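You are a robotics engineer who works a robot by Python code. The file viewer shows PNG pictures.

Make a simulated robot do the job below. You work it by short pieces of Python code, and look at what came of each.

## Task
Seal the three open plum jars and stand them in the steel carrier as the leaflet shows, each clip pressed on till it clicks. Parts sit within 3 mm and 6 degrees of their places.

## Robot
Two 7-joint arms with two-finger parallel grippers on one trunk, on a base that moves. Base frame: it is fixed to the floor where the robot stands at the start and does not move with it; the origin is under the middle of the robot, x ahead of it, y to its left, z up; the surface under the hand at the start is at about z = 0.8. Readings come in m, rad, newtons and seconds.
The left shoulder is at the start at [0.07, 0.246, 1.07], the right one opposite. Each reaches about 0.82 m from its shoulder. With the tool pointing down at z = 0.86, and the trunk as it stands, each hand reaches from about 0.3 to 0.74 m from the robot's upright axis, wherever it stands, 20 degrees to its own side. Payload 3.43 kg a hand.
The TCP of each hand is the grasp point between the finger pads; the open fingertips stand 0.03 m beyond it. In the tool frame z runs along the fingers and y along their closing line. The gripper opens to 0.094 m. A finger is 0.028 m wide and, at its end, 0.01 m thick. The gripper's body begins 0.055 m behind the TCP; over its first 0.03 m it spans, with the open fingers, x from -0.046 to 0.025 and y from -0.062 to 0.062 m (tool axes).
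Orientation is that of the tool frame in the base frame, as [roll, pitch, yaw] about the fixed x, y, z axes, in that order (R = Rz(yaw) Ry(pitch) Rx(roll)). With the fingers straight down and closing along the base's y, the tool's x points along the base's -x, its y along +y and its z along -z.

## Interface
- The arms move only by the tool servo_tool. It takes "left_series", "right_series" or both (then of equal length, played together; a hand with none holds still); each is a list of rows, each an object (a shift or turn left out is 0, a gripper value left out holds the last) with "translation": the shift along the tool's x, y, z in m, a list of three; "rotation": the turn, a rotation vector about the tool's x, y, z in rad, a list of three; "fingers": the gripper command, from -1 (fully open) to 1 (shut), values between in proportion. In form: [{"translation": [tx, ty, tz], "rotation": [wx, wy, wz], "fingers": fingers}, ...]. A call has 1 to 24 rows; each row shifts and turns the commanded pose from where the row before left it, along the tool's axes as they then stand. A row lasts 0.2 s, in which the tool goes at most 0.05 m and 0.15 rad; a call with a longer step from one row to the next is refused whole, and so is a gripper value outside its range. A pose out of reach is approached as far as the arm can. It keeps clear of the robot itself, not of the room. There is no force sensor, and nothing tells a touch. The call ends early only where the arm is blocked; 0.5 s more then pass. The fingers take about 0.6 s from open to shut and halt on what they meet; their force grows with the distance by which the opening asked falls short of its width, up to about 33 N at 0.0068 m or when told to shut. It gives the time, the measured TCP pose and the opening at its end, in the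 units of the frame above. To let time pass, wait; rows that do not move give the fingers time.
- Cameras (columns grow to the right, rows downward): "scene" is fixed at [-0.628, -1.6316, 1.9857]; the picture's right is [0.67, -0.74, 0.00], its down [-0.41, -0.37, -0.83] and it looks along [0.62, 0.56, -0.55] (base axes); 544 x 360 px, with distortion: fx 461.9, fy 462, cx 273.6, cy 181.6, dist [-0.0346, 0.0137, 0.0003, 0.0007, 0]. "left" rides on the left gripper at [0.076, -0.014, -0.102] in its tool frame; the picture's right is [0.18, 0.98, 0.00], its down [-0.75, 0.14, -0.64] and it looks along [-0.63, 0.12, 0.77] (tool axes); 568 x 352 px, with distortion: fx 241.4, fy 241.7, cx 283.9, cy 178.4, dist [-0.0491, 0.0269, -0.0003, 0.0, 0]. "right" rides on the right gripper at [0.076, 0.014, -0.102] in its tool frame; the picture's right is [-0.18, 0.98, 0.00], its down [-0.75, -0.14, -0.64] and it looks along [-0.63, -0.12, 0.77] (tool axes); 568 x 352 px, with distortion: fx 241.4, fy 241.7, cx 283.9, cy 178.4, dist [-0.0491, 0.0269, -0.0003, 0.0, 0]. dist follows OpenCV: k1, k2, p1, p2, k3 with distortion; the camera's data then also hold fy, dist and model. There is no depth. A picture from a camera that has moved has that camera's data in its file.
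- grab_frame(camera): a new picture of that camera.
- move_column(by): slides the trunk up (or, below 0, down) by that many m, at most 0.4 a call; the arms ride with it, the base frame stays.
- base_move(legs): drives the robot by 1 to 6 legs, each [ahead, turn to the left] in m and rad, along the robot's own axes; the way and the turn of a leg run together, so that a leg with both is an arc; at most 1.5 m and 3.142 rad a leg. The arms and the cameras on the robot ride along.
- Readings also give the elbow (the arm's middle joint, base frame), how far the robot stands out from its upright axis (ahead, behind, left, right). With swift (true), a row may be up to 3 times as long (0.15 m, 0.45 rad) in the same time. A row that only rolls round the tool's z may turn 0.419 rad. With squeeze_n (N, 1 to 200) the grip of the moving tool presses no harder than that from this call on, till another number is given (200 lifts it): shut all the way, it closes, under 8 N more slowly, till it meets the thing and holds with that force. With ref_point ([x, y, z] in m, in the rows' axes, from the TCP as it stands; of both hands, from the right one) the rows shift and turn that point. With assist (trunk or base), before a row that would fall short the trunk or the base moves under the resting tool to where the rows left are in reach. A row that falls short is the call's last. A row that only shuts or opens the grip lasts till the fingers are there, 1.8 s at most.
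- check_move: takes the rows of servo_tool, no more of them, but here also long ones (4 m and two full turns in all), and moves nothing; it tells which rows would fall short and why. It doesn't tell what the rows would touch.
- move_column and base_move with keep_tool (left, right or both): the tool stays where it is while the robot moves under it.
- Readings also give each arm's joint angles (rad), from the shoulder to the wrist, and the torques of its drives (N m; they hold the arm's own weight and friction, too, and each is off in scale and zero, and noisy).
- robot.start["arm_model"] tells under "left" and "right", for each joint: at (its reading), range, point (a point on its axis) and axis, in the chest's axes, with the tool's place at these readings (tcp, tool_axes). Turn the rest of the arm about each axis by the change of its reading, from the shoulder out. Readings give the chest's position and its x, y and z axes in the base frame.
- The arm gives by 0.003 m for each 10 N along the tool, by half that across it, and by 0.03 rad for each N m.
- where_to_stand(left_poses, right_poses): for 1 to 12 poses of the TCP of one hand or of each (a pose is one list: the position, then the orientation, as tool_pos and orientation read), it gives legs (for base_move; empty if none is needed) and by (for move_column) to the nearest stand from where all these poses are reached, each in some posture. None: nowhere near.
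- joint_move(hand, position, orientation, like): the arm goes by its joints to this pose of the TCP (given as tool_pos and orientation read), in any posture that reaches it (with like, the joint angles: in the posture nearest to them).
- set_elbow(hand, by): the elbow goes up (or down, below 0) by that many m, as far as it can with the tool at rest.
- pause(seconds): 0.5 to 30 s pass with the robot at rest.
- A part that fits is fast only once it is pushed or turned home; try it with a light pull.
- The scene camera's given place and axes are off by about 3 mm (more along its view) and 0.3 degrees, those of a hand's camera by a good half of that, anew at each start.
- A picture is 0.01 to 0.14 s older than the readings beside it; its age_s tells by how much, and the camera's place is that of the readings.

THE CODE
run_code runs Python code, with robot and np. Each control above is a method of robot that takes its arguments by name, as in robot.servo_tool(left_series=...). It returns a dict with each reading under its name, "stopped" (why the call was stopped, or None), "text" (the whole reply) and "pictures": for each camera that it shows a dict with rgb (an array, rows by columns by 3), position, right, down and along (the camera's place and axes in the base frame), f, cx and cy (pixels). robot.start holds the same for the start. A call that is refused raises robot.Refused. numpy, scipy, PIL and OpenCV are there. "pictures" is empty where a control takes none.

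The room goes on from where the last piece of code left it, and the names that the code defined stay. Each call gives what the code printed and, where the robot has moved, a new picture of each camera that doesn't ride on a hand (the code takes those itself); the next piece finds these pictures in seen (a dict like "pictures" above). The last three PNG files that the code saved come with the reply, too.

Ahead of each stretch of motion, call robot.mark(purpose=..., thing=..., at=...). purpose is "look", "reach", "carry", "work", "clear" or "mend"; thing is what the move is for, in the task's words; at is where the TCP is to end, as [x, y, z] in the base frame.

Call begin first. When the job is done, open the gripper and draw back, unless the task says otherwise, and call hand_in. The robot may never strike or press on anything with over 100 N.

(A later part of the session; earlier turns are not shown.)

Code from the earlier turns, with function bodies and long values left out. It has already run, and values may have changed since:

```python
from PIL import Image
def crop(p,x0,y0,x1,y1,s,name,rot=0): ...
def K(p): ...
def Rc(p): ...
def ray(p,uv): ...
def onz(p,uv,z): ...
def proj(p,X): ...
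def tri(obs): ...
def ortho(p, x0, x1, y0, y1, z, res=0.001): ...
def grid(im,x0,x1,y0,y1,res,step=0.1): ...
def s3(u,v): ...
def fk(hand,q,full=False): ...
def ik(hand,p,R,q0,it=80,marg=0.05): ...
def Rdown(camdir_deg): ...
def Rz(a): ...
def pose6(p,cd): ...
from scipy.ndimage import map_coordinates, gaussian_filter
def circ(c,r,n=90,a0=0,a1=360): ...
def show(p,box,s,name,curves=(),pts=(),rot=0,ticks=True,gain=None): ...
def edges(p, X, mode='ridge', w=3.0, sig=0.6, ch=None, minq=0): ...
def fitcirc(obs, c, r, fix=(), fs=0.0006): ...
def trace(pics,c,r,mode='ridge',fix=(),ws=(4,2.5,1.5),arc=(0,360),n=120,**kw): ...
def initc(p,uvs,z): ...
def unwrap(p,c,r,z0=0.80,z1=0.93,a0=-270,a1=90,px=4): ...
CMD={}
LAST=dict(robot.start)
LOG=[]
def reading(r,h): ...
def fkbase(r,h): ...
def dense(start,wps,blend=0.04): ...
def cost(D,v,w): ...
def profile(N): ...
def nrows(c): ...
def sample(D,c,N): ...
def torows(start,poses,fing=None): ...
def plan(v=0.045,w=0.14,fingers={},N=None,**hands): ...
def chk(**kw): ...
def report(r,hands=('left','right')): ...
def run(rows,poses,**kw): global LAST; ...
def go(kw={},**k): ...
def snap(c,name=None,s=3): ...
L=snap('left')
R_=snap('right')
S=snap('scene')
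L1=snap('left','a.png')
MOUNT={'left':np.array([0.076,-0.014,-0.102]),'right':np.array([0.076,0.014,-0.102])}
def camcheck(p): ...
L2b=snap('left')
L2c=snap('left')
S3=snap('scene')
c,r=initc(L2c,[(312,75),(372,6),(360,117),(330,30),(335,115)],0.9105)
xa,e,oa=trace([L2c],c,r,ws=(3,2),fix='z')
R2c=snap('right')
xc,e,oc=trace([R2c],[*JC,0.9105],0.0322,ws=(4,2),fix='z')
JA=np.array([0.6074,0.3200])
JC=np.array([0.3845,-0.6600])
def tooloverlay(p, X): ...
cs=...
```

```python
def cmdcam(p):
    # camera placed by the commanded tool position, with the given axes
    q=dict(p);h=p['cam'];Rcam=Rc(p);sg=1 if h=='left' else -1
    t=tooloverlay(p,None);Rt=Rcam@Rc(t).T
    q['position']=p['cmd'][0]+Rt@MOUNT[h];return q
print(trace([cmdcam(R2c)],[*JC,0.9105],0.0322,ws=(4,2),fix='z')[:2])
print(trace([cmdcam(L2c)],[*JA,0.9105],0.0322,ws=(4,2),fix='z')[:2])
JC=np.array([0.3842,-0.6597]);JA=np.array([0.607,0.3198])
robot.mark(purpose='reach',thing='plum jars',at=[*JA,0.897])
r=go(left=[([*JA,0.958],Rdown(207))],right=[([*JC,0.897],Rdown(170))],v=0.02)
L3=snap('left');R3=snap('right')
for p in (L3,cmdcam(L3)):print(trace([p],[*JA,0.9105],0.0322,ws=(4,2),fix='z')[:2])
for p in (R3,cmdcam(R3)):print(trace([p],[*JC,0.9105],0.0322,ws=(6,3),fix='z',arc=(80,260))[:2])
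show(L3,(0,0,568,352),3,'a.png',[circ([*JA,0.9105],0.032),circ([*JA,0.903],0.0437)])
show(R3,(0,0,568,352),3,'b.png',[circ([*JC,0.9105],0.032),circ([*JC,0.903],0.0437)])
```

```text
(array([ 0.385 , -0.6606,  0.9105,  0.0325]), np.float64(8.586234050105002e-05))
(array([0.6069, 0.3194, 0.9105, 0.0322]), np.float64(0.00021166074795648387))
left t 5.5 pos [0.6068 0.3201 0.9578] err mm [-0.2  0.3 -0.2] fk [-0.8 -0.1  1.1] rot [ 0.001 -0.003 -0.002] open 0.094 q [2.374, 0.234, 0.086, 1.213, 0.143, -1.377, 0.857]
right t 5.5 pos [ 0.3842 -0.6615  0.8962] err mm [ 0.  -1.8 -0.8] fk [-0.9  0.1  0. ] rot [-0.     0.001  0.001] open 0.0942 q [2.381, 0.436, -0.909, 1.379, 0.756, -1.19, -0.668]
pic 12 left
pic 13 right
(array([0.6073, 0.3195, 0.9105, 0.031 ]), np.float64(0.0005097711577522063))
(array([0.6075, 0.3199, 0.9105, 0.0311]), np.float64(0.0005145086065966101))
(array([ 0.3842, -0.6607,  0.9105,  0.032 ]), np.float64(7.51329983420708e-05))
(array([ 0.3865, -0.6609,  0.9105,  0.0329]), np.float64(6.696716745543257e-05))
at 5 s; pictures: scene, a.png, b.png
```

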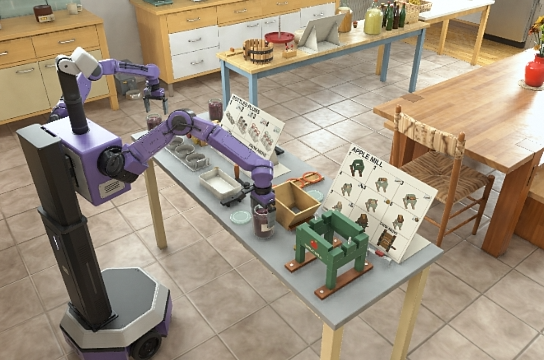

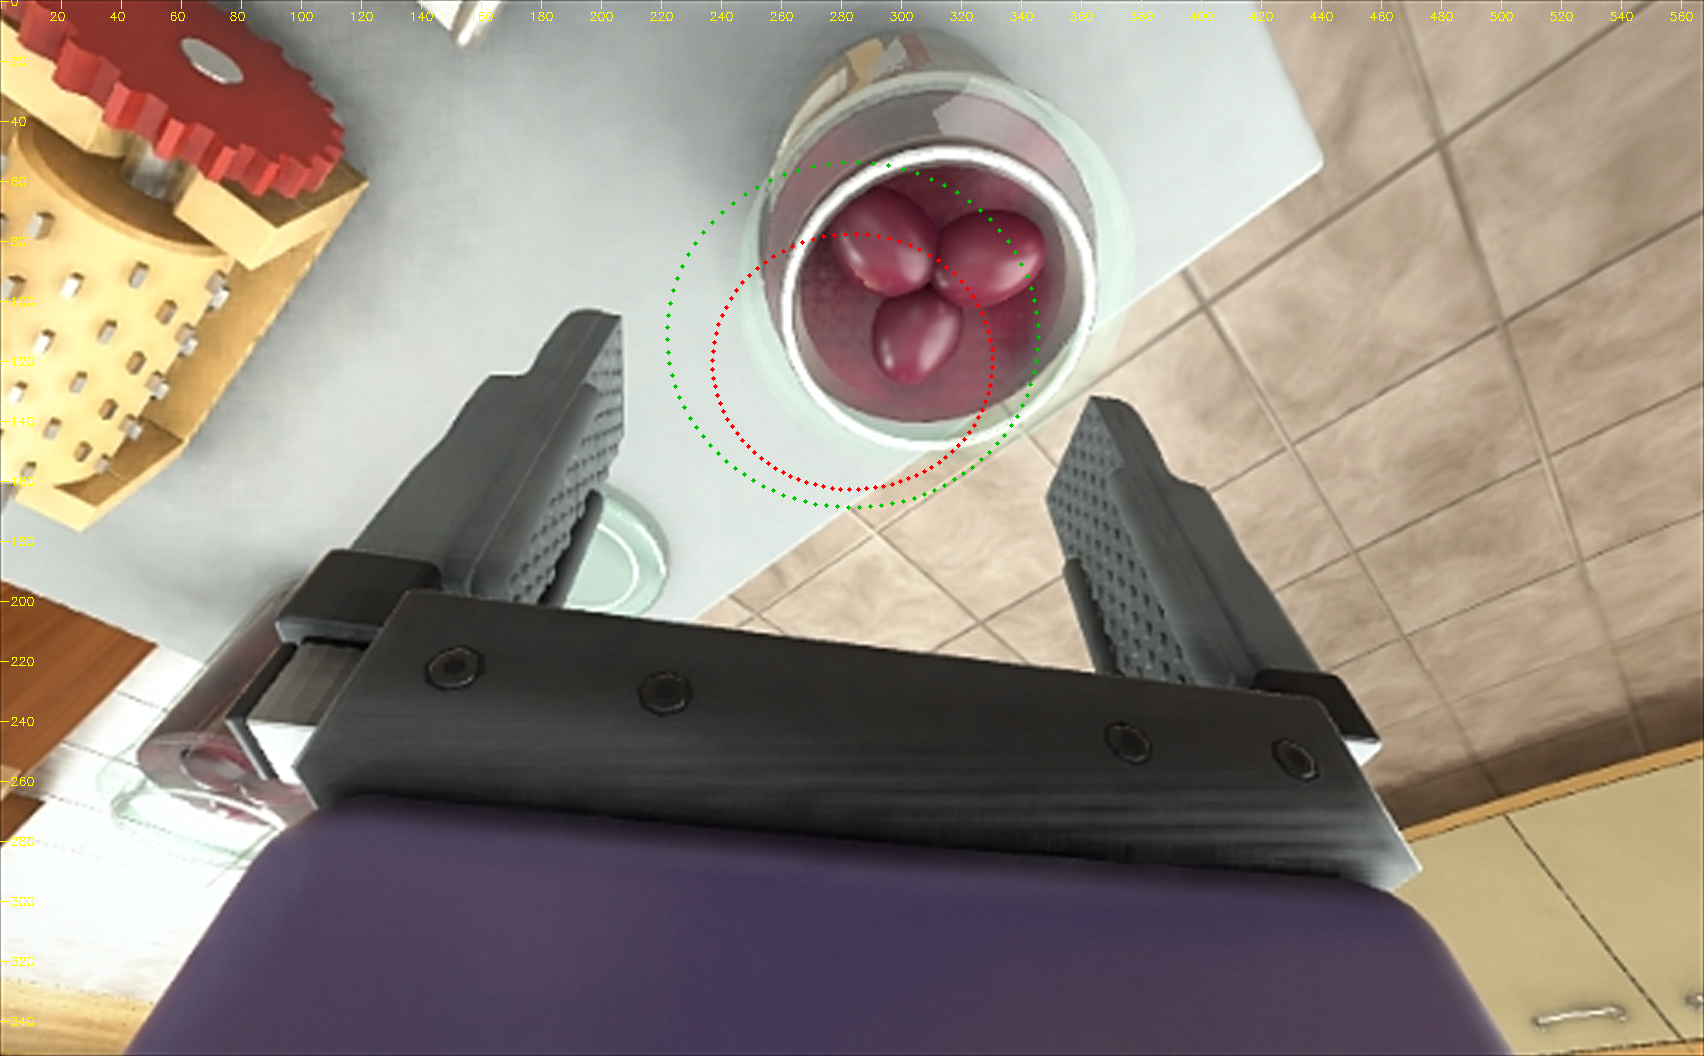

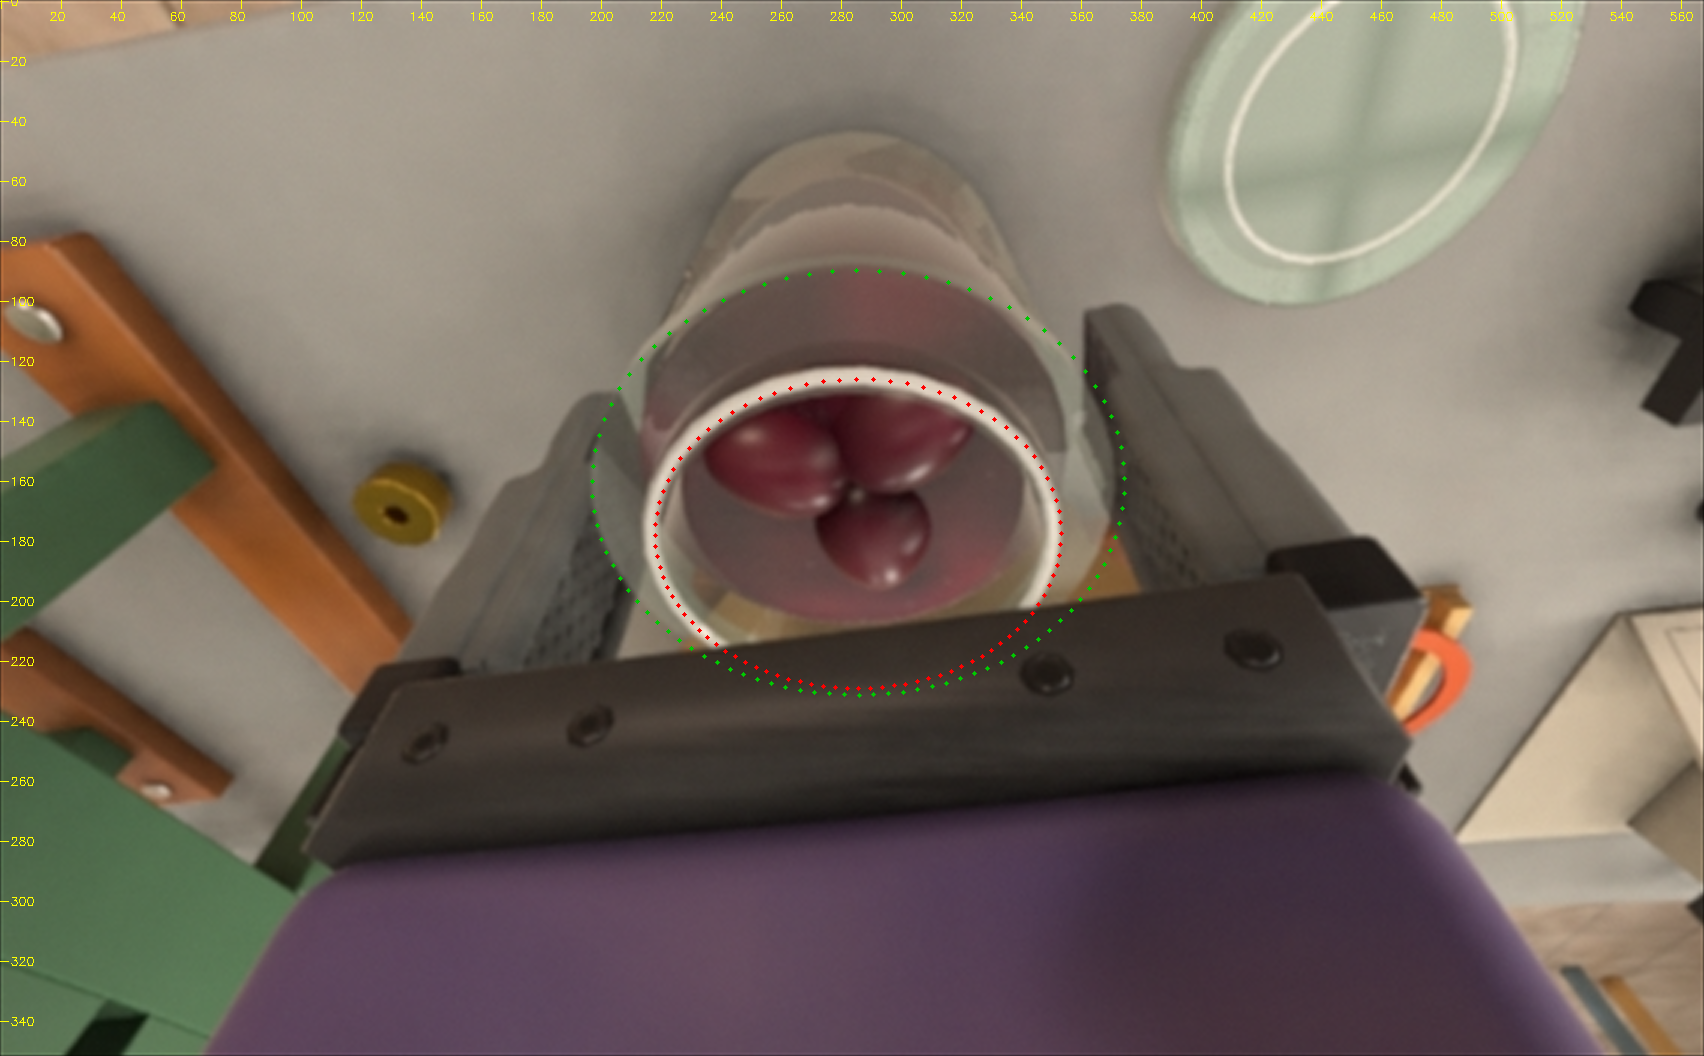

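```python
def rimfit(p,guess,z=0.9105,r=0.032,span=0.06,arc=(0,360)):
    # coarse search for the bright rim, then a fine fit
    g=gaussian_filter(p['rgb'].astype(float).min(2),0.7);best=None
    for dx in np.arange(-span,span+1e-9,0.0015):
        pts=[]
        dys=np.arange(-span,span+1e-9,0.0015)
        sc=0
        for rr,wt in [(r,2),(r-0.0035,-1),(r+0.0035,-1)]:
            C=circ([guess[0]+dx,guess[1],z],rr,48,*arc)
            X=(C[None]+np.c_[np.zeros(len(dys)),dys,np.zeros(len(dys))][:,None]).reshape(-1,3)
            uv=proj(p,X);sc=sc+wt*map_coordinates(g,[uv[:,1],uv[:,0]],order=1,cval=0).reshape(len(dys),-1)
        sc=np.clip(sc,-20,60).mean(1);k=sc.argmax()
        if best is None or sc[k]>best[0]:best=(sc[k],guess[0]+dx,guess[1]+dys[k])
    x,e,o=trace([p],[best[1],best[2],z],r,ws=(3,2),fix='z',arc=arc,sig=1.0)
    return x,e,best[0]
print(rimfit(L3,JA))
print(rimfit(snap('left'),JA))
def grip(hand,val,rows=1,**kw):
    global LAST
    hands=[hand] if isinstance(hand,str) else hand
    r=robot.servo_tool(**{h+'_series':[{'fingers':val}]*rows for h in hands},**kw);LAST=r
    LOG.append((dict(CMD),{k:v for k,v in r.items() if k!='pictures'}));report(r,hands);return r
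r=grip('right',1)
L4=snap('left','a.png');print(rimfit(L4,JA))
R4=snap('right','b.png')
```

```text
(array([0.5845, 0.3259, 0.9105, 0.0327]), np.float64(0.00012012182289417722), np.float64(59.603280911028634))
pic 14 left
(array([0.5845, 0.3259, 0.9105, 0.0327]), np.float64(0.0001115109212731745), np.float64(59.39722334699621))
right t 6.4 pos [ 0.3842 -0.6616  0.8961] err mm [ 0.  -1.9 -0.9] fk [-1.4  0.1 -0.4] rot [0.001 0.001 0.001] open 0.0895 q [2.382, 0.438, -0.909, 1.379, 0.756, -1.192, -0.67]
pic 15 left
(array([0.5845, 0.3258, 0.9105, 0.0327]), np.float64(0.00011216003279144668), np.float64(59.46439850282147))
pic 16 right
at 6 s; pictures: scene, a.png, b.png
```

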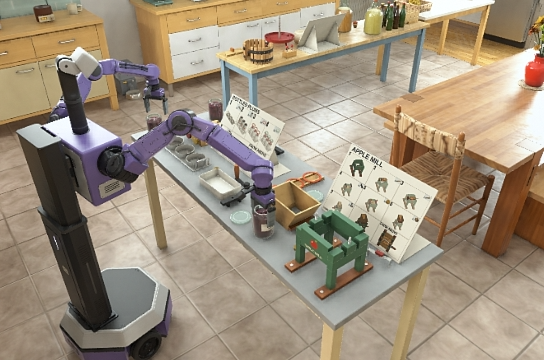

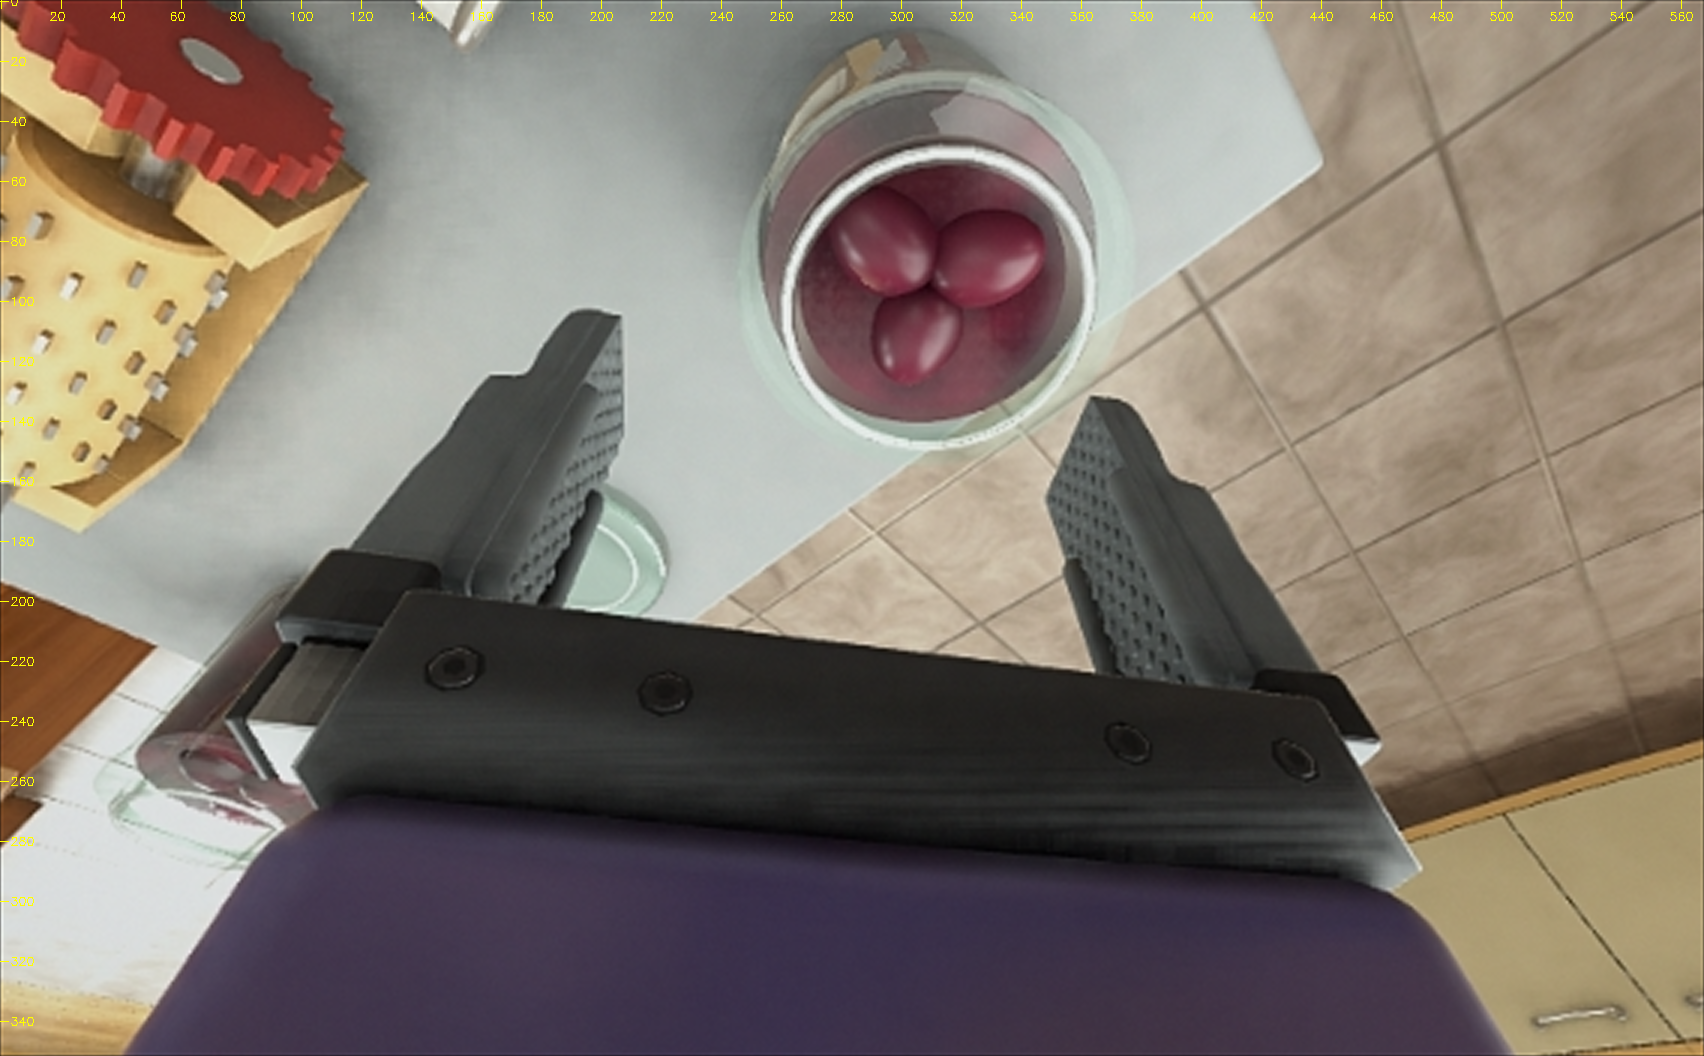

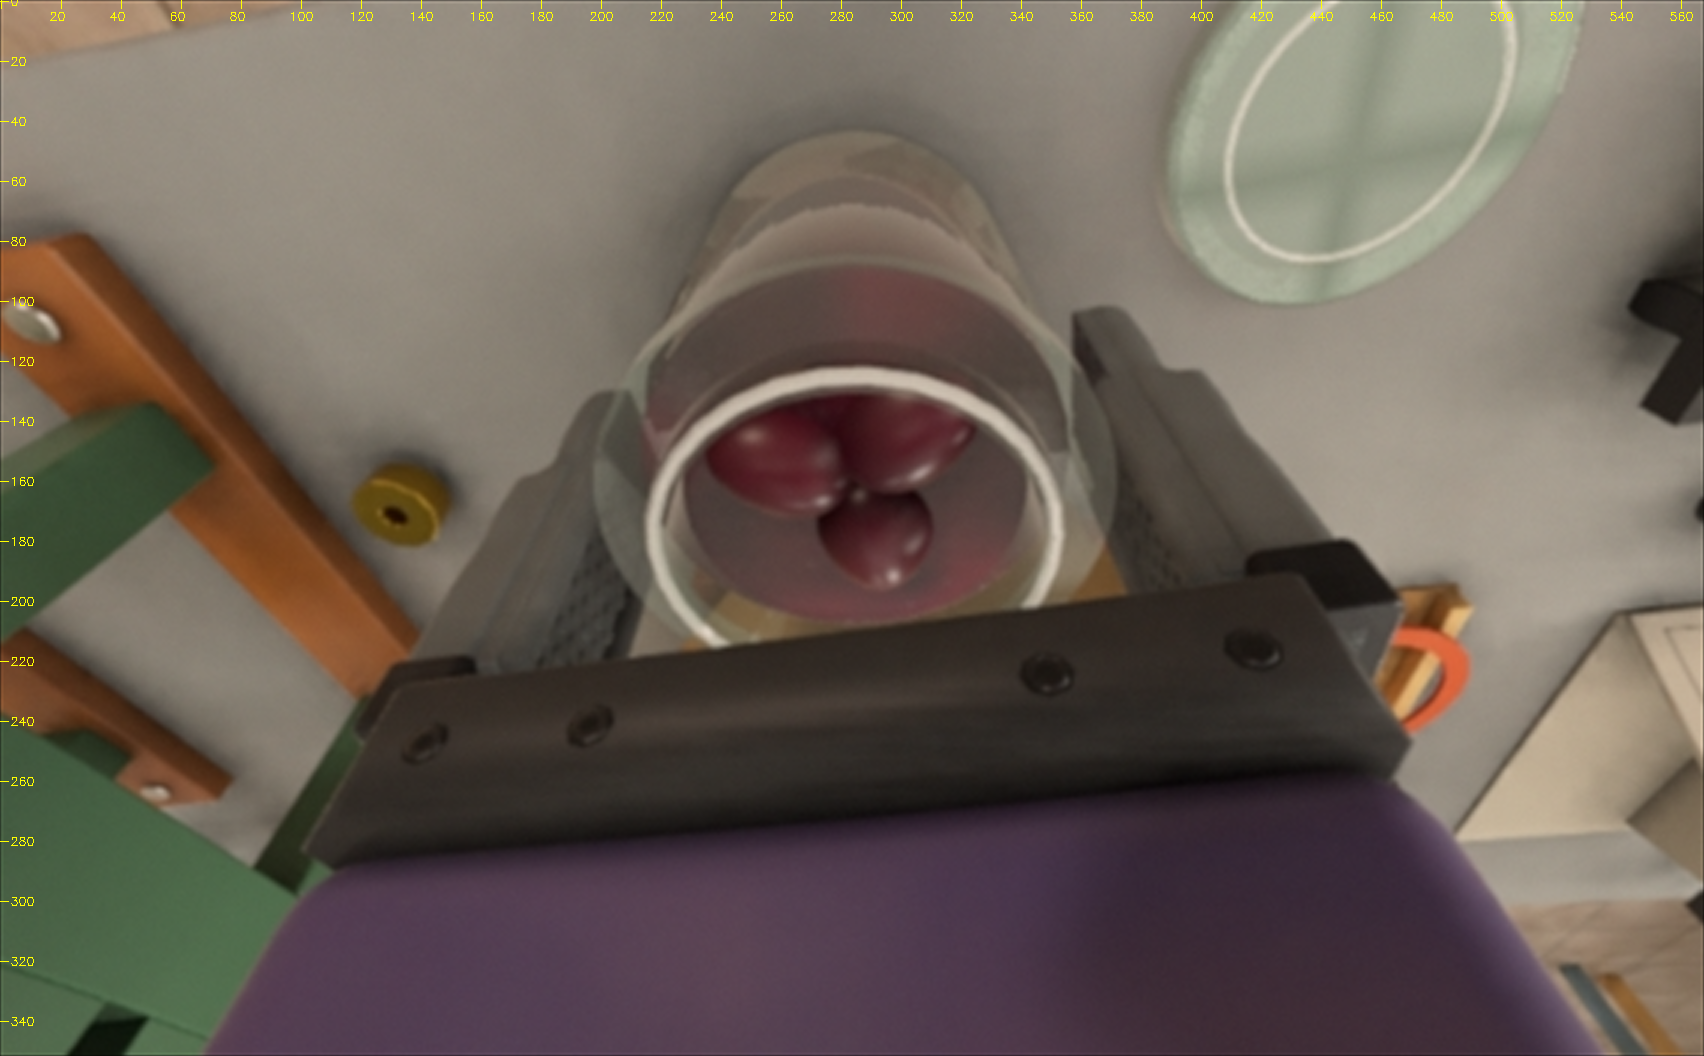

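```python
for p in (L4,cmdcam(L4)):print(trace([p],[0.5845,0.3259,0.912],0.032,ws=(3,2),fix='r',sig=1.0)[:2])
for p in (R4,cmdcam(R4)):print(trace([p],[*JC,0.9105],0.032,ws=(4,2),fix='r',arc=(60,280),sig=1.5)[:2])
def sockets(m): 
    u=np.array([np.cos(m[2]),np.sin(m[2])]);return [np.r_[m[:2]+k*m[3]*u,m[4]] for k in (1,0,-1)]
cm=np.array([0.559,0.041,np.radians(81.3),0.106,0.833,0.044])
cs=[circ(c,cm[5],60) for c in sockets(cm)]
show(L,(130,0,430,100),5.5,'a.png',cs)
show(R_,(420,35,568,135),10,'b.png',cs)
show(L1,(170,0,340,90),9,'c.png',cs)
```

```text
(array([0.5836, 0.3246, 0.9138, 0.032 ]), np.float64(0.00011650892961128853))
(array([0.5846, 0.3255, 0.9126, 0.032 ]), np.float64(0.00010714901338608473))
(array([ 0.3841, -0.6604,  0.9094,  0.032 ]), np.float64(8.839618919214212e-05))
(array([ 0.3844, -0.6596,  0.912 ,  0.032 ]), np.float64(8.64604106114164e-05))
at 6 s; pictures: a.png, b.png, c.png
```

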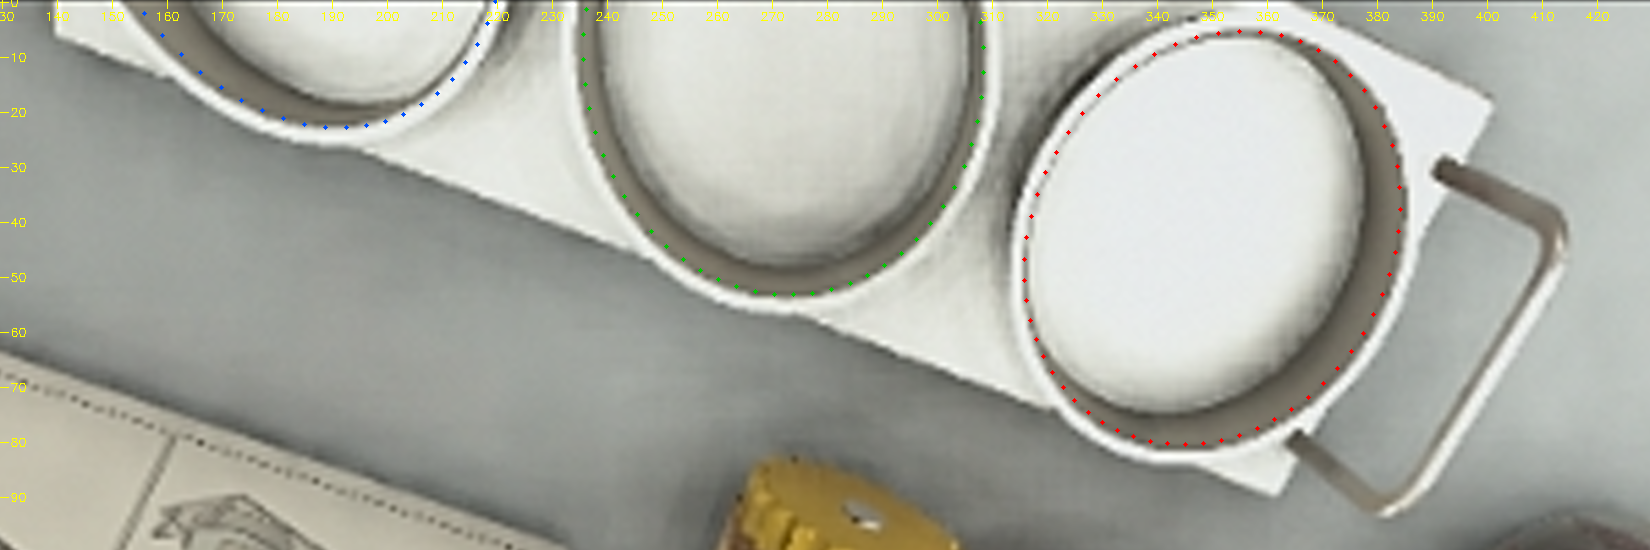

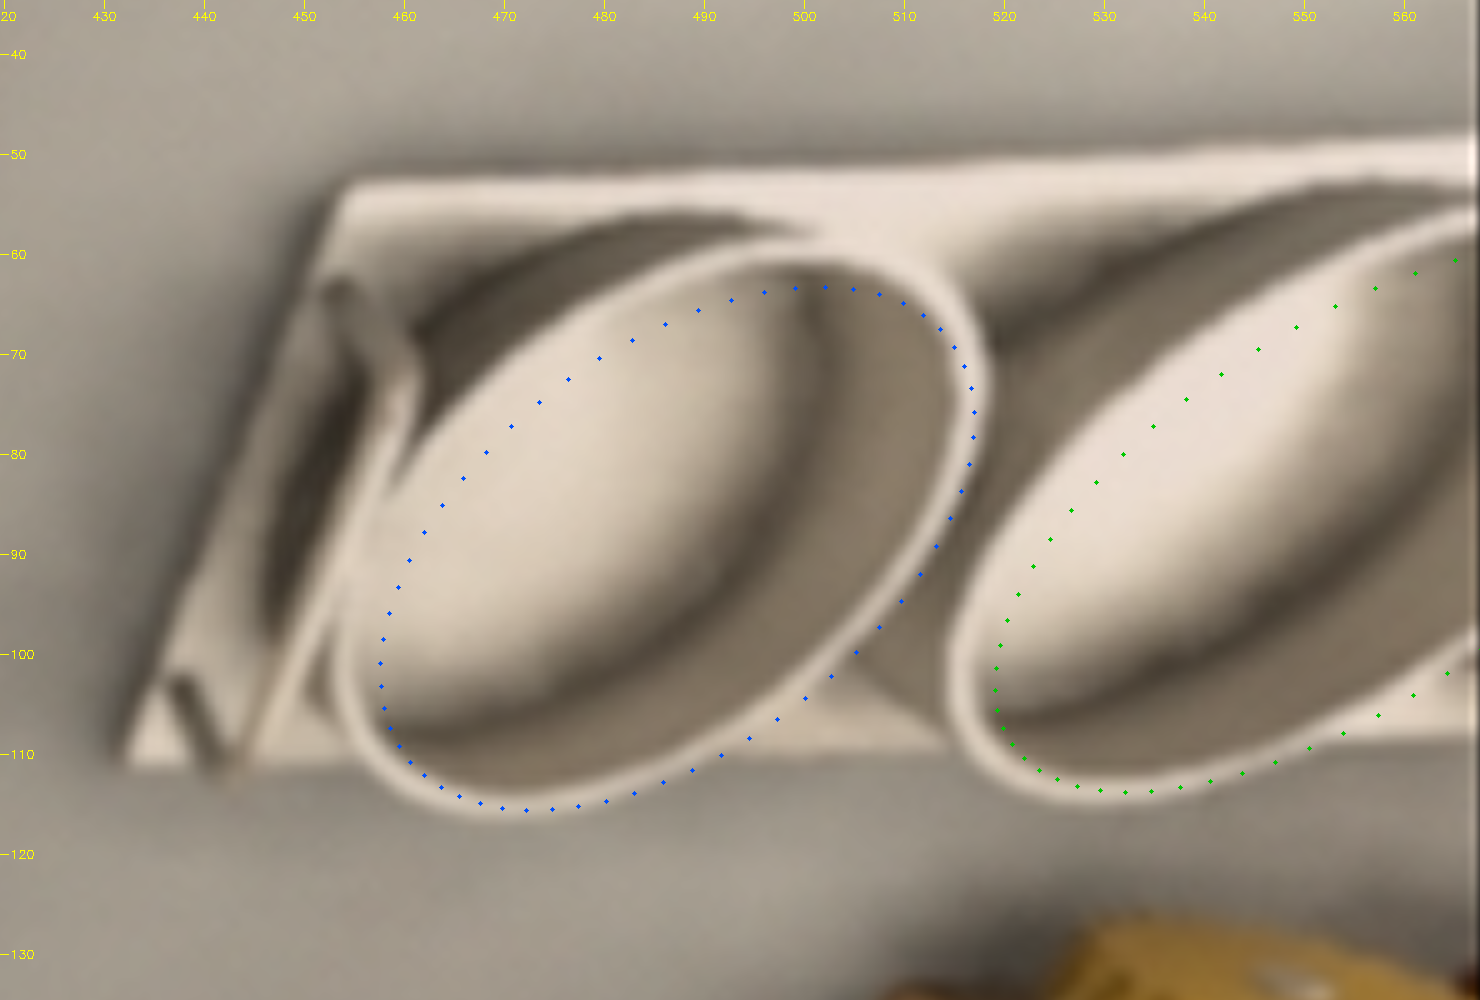

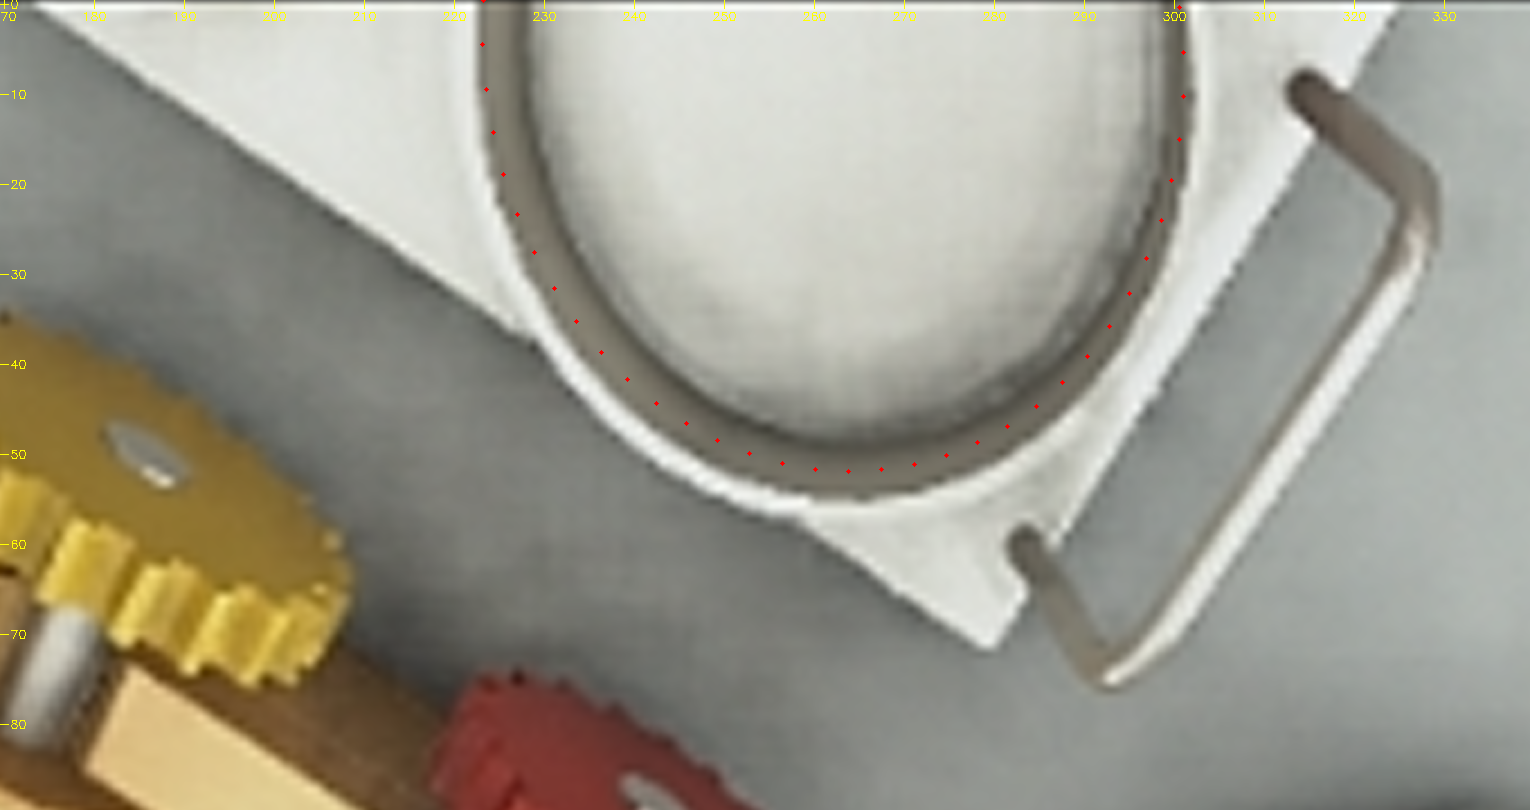

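```python
JA=np.array([0.5844,0.3253])
robot.mark(purpose='reach',thing='left plum jar',at=[*JA,0.897])
r=go(left=[([*JA,0.952],Rdown(207))],v=0.02)
L5=snap('left')
x,e,sc=rimfit(cmdcam(L5),JA,z=0.9125,span=0.04);print(x,e,sc)
x,e,_=trace([cmdcam(L5)],x[:3],0.032,ws=(3,2),fix='r',sig=1.0);print(x,e)
if np.linalg.norm(x[:2]-JA)<0.002 and sc>40:
    JA=x[:2].copy()
    r=go(left=[([*JA,0.897],Rdown(207))],v=0.02)
    L6=snap('left');print(trace([cmdcam(L6)],[*JA,0.9125],0.032,ws=(6,3,2),fix='r',arc=(110,310),sig=1.5)[:2])
    r=grip('left',1)
L6=snap('left','a.png')
print(trace([cmdcam(L6)],[*JA,0.9125],0.032,ws=(6,3,2),fix='r',arc=(110,310),sig=1.5)[:2])
```

```text
left t 7.5 pos [0.584  0.3263 0.9532] err mm [-0.4  1.   1.2] fk [-0.8 -0.   0. ] rot [ 0.001 -0.003 -0.002] open 0.094 q [2.449, 0.269, 0.073, 1.351, 0.08, -1.304, 0.846]
pic 17 left
[0.5847 0.3252 0.9125 0.0321] 0.0001324217664790163 60.0
[0.5845 0.325  0.913  0.032 ] 0.0001166889751019369
left t 8.9 pos [0.5861 0.3257 0.8965] err mm [ 1.6  0.7 -0.5] fk [-0.4 -1.2 -1. ] rot [ 0.001 -0.001 -0.002] open 0.094 q [2.354, 0.265, 0.066, 1.374, 0.037, -1.162, 0.801]
pic 18 left
(array([0.5837, 0.3261, 0.9135, 0.032 ]), np.float64(4.632185747945397e-05))
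left t 9.9 pos [0.5858 0.326  0.8964] err mm [ 1.3  1.  -0.6] fk [-0.4 -1.1 -0.9] rot [ 0.001 -0.001 -0.002] open 0.0882 q [2.354, 0.265, 0.066, 1.374, 0.037, -1.161, 0.799]
pic 19 left
(array([0.584 , 0.3256, 0.9137, 0.032 ]), np.float64(5.5285110311456553e-05))
at 10 s; pictures: scene, a.png
```

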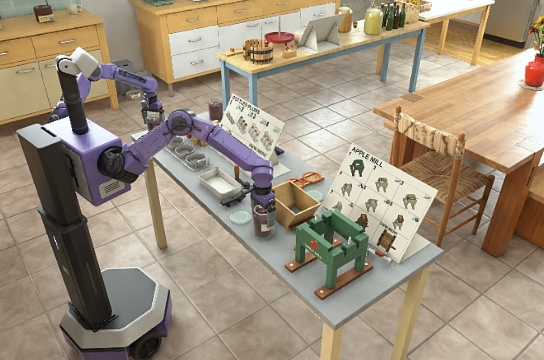

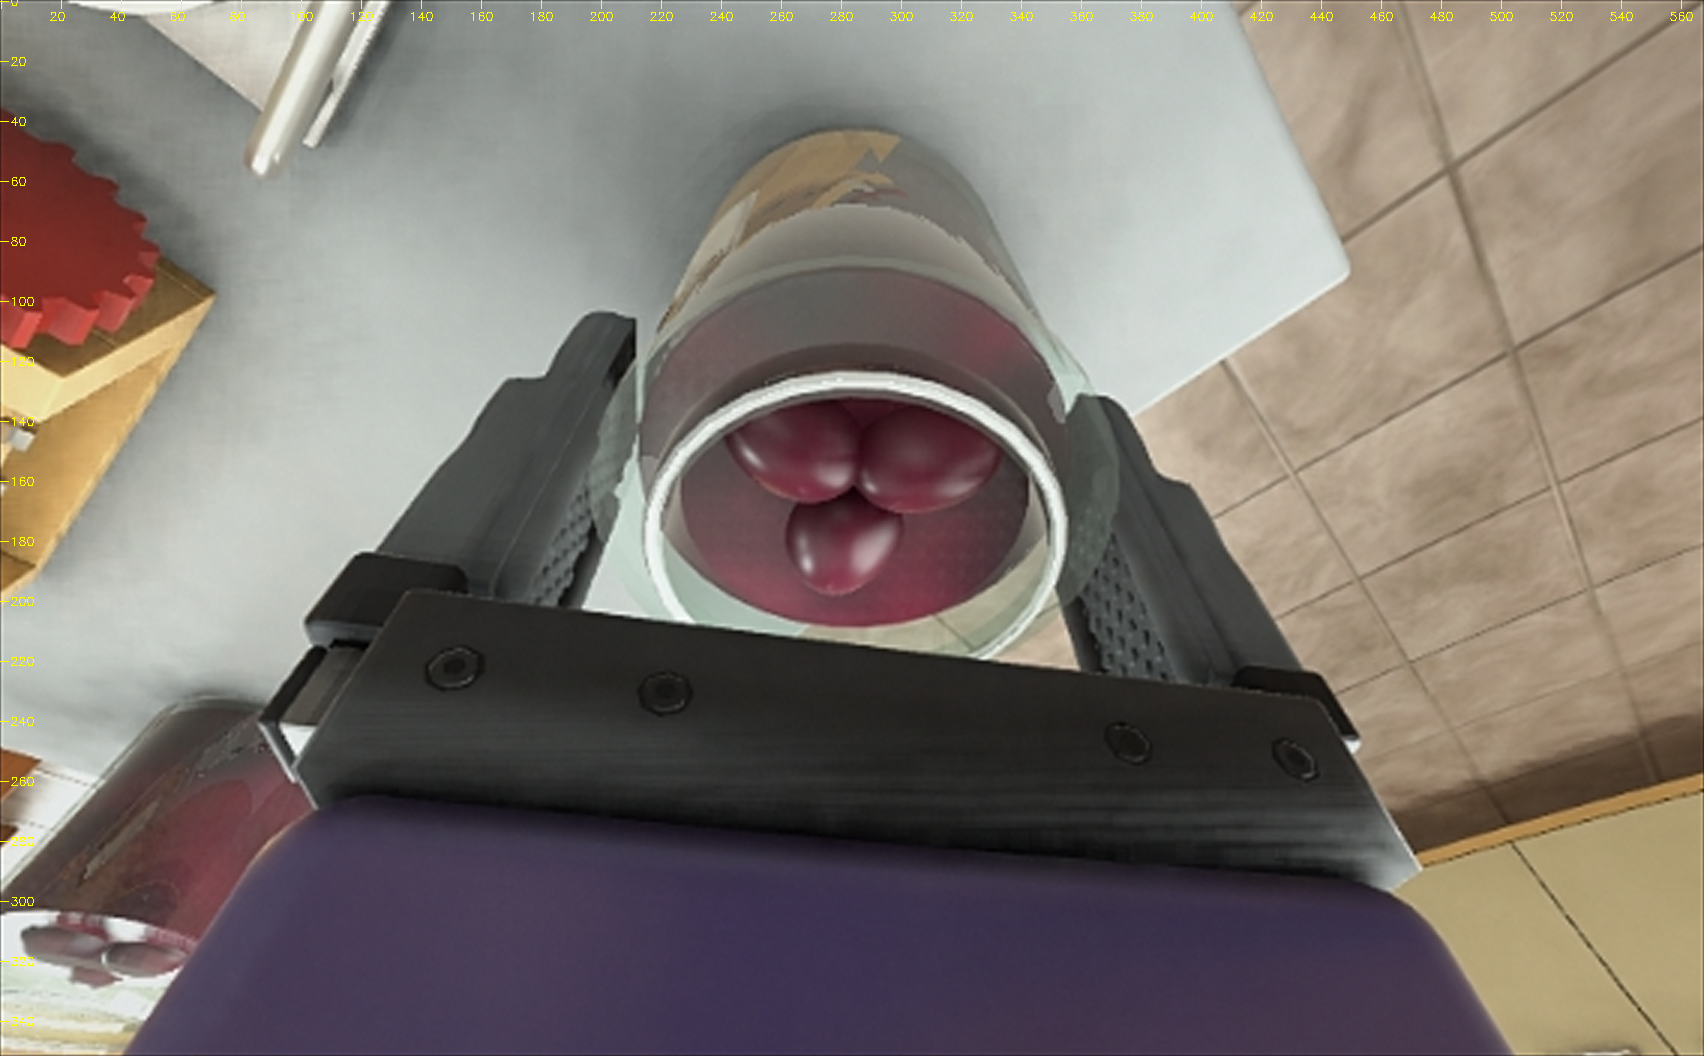

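```python
wl=[([*JA,0.995],Rdown(207),0.03),([0.59,0.27,1.0],Rdown(125))]
wr=[([*JC,1.005],Rdown(170),0.04),([0.41,-0.42,1.01],Rdown(170),0.08),([0.45,-0.21,1.005],Rdown(160))]
chk(left=wl+[([0.559,0.041,0.98],Rdown(81))])
chk(right=wr+[([0.543,-0.064,0.99],Rdown(81)),([0.543,-0.064,0.90],Rdown(81))])
robot.mark(purpose='carry',thing='plum jars',at=[0.543,-0.064,0.90])
r=go(left=wl,right=wr,v=0.035,w=0.11)
L7=snap('left');R7=snap('right')
cs=[circ(c,cm[5],60) for c in sockets(cm)]
show(L7,(0,0,568,352),3,'a.png',cs);show(R7,(0,0,568,352),3,'b.png',cs)
camcheck(L7);camcheck(R7)
```

```text
20 rows: every row is in reach
25 rows: every row is in reach
left t 15.0 pos [0.5901 0.2703 0.9998] err mm [ 0.1  0.3 -0.2] fk [-0.8 -0.8 -0. ] rot [0.001 0.002 0.003] open 0.0882 q [2.423, 0.401, 0.445, 1.302, -0.15, -1.552, -0.209]
right t 15.0 pos [ 0.4515 -0.2101  1.0017] err mm [ 1.5 -0.1 -3.3] fk [ 0.6  0.4 -1.7] rot [0.003 0.002 0.003] open 0.0895 q [2.958, -0.29, -0.059, 1.95, 0.689, -1.23, 0.497]
pic 20 left
pic 21 right
20 cmd [  76.   -14.2 -101.7] [-0.6281  0.1169  0.7693] [0.1862 0.9825 0.0029]
20 read [  76.   -14.3 -101.7] [-0.63    0.116   0.7679] [0.183  0.9831 0.0017]
20 fk [  76.6  -13.3 -101.4] [-0.6309  0.1181  0.7668] [0.185  0.9828 0.0009]
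21 cmd [ 75.1  16.2 -98.6] [-0.6287 -0.1127  0.7694] [-0.1797  0.9838 -0.0027]
21 read [  76.8   16.3 -101.6] [-0.6306 -0.1169  0.7672] [-0.1831  0.9832 -0.0007]
21 fk [  75.9   16.3 -100. ] [-0.6314 -0.1183  0.7663] [-0.1843  0.9829 -0.0001]
at 15 s; pictures: scene, a.png, b.png
```

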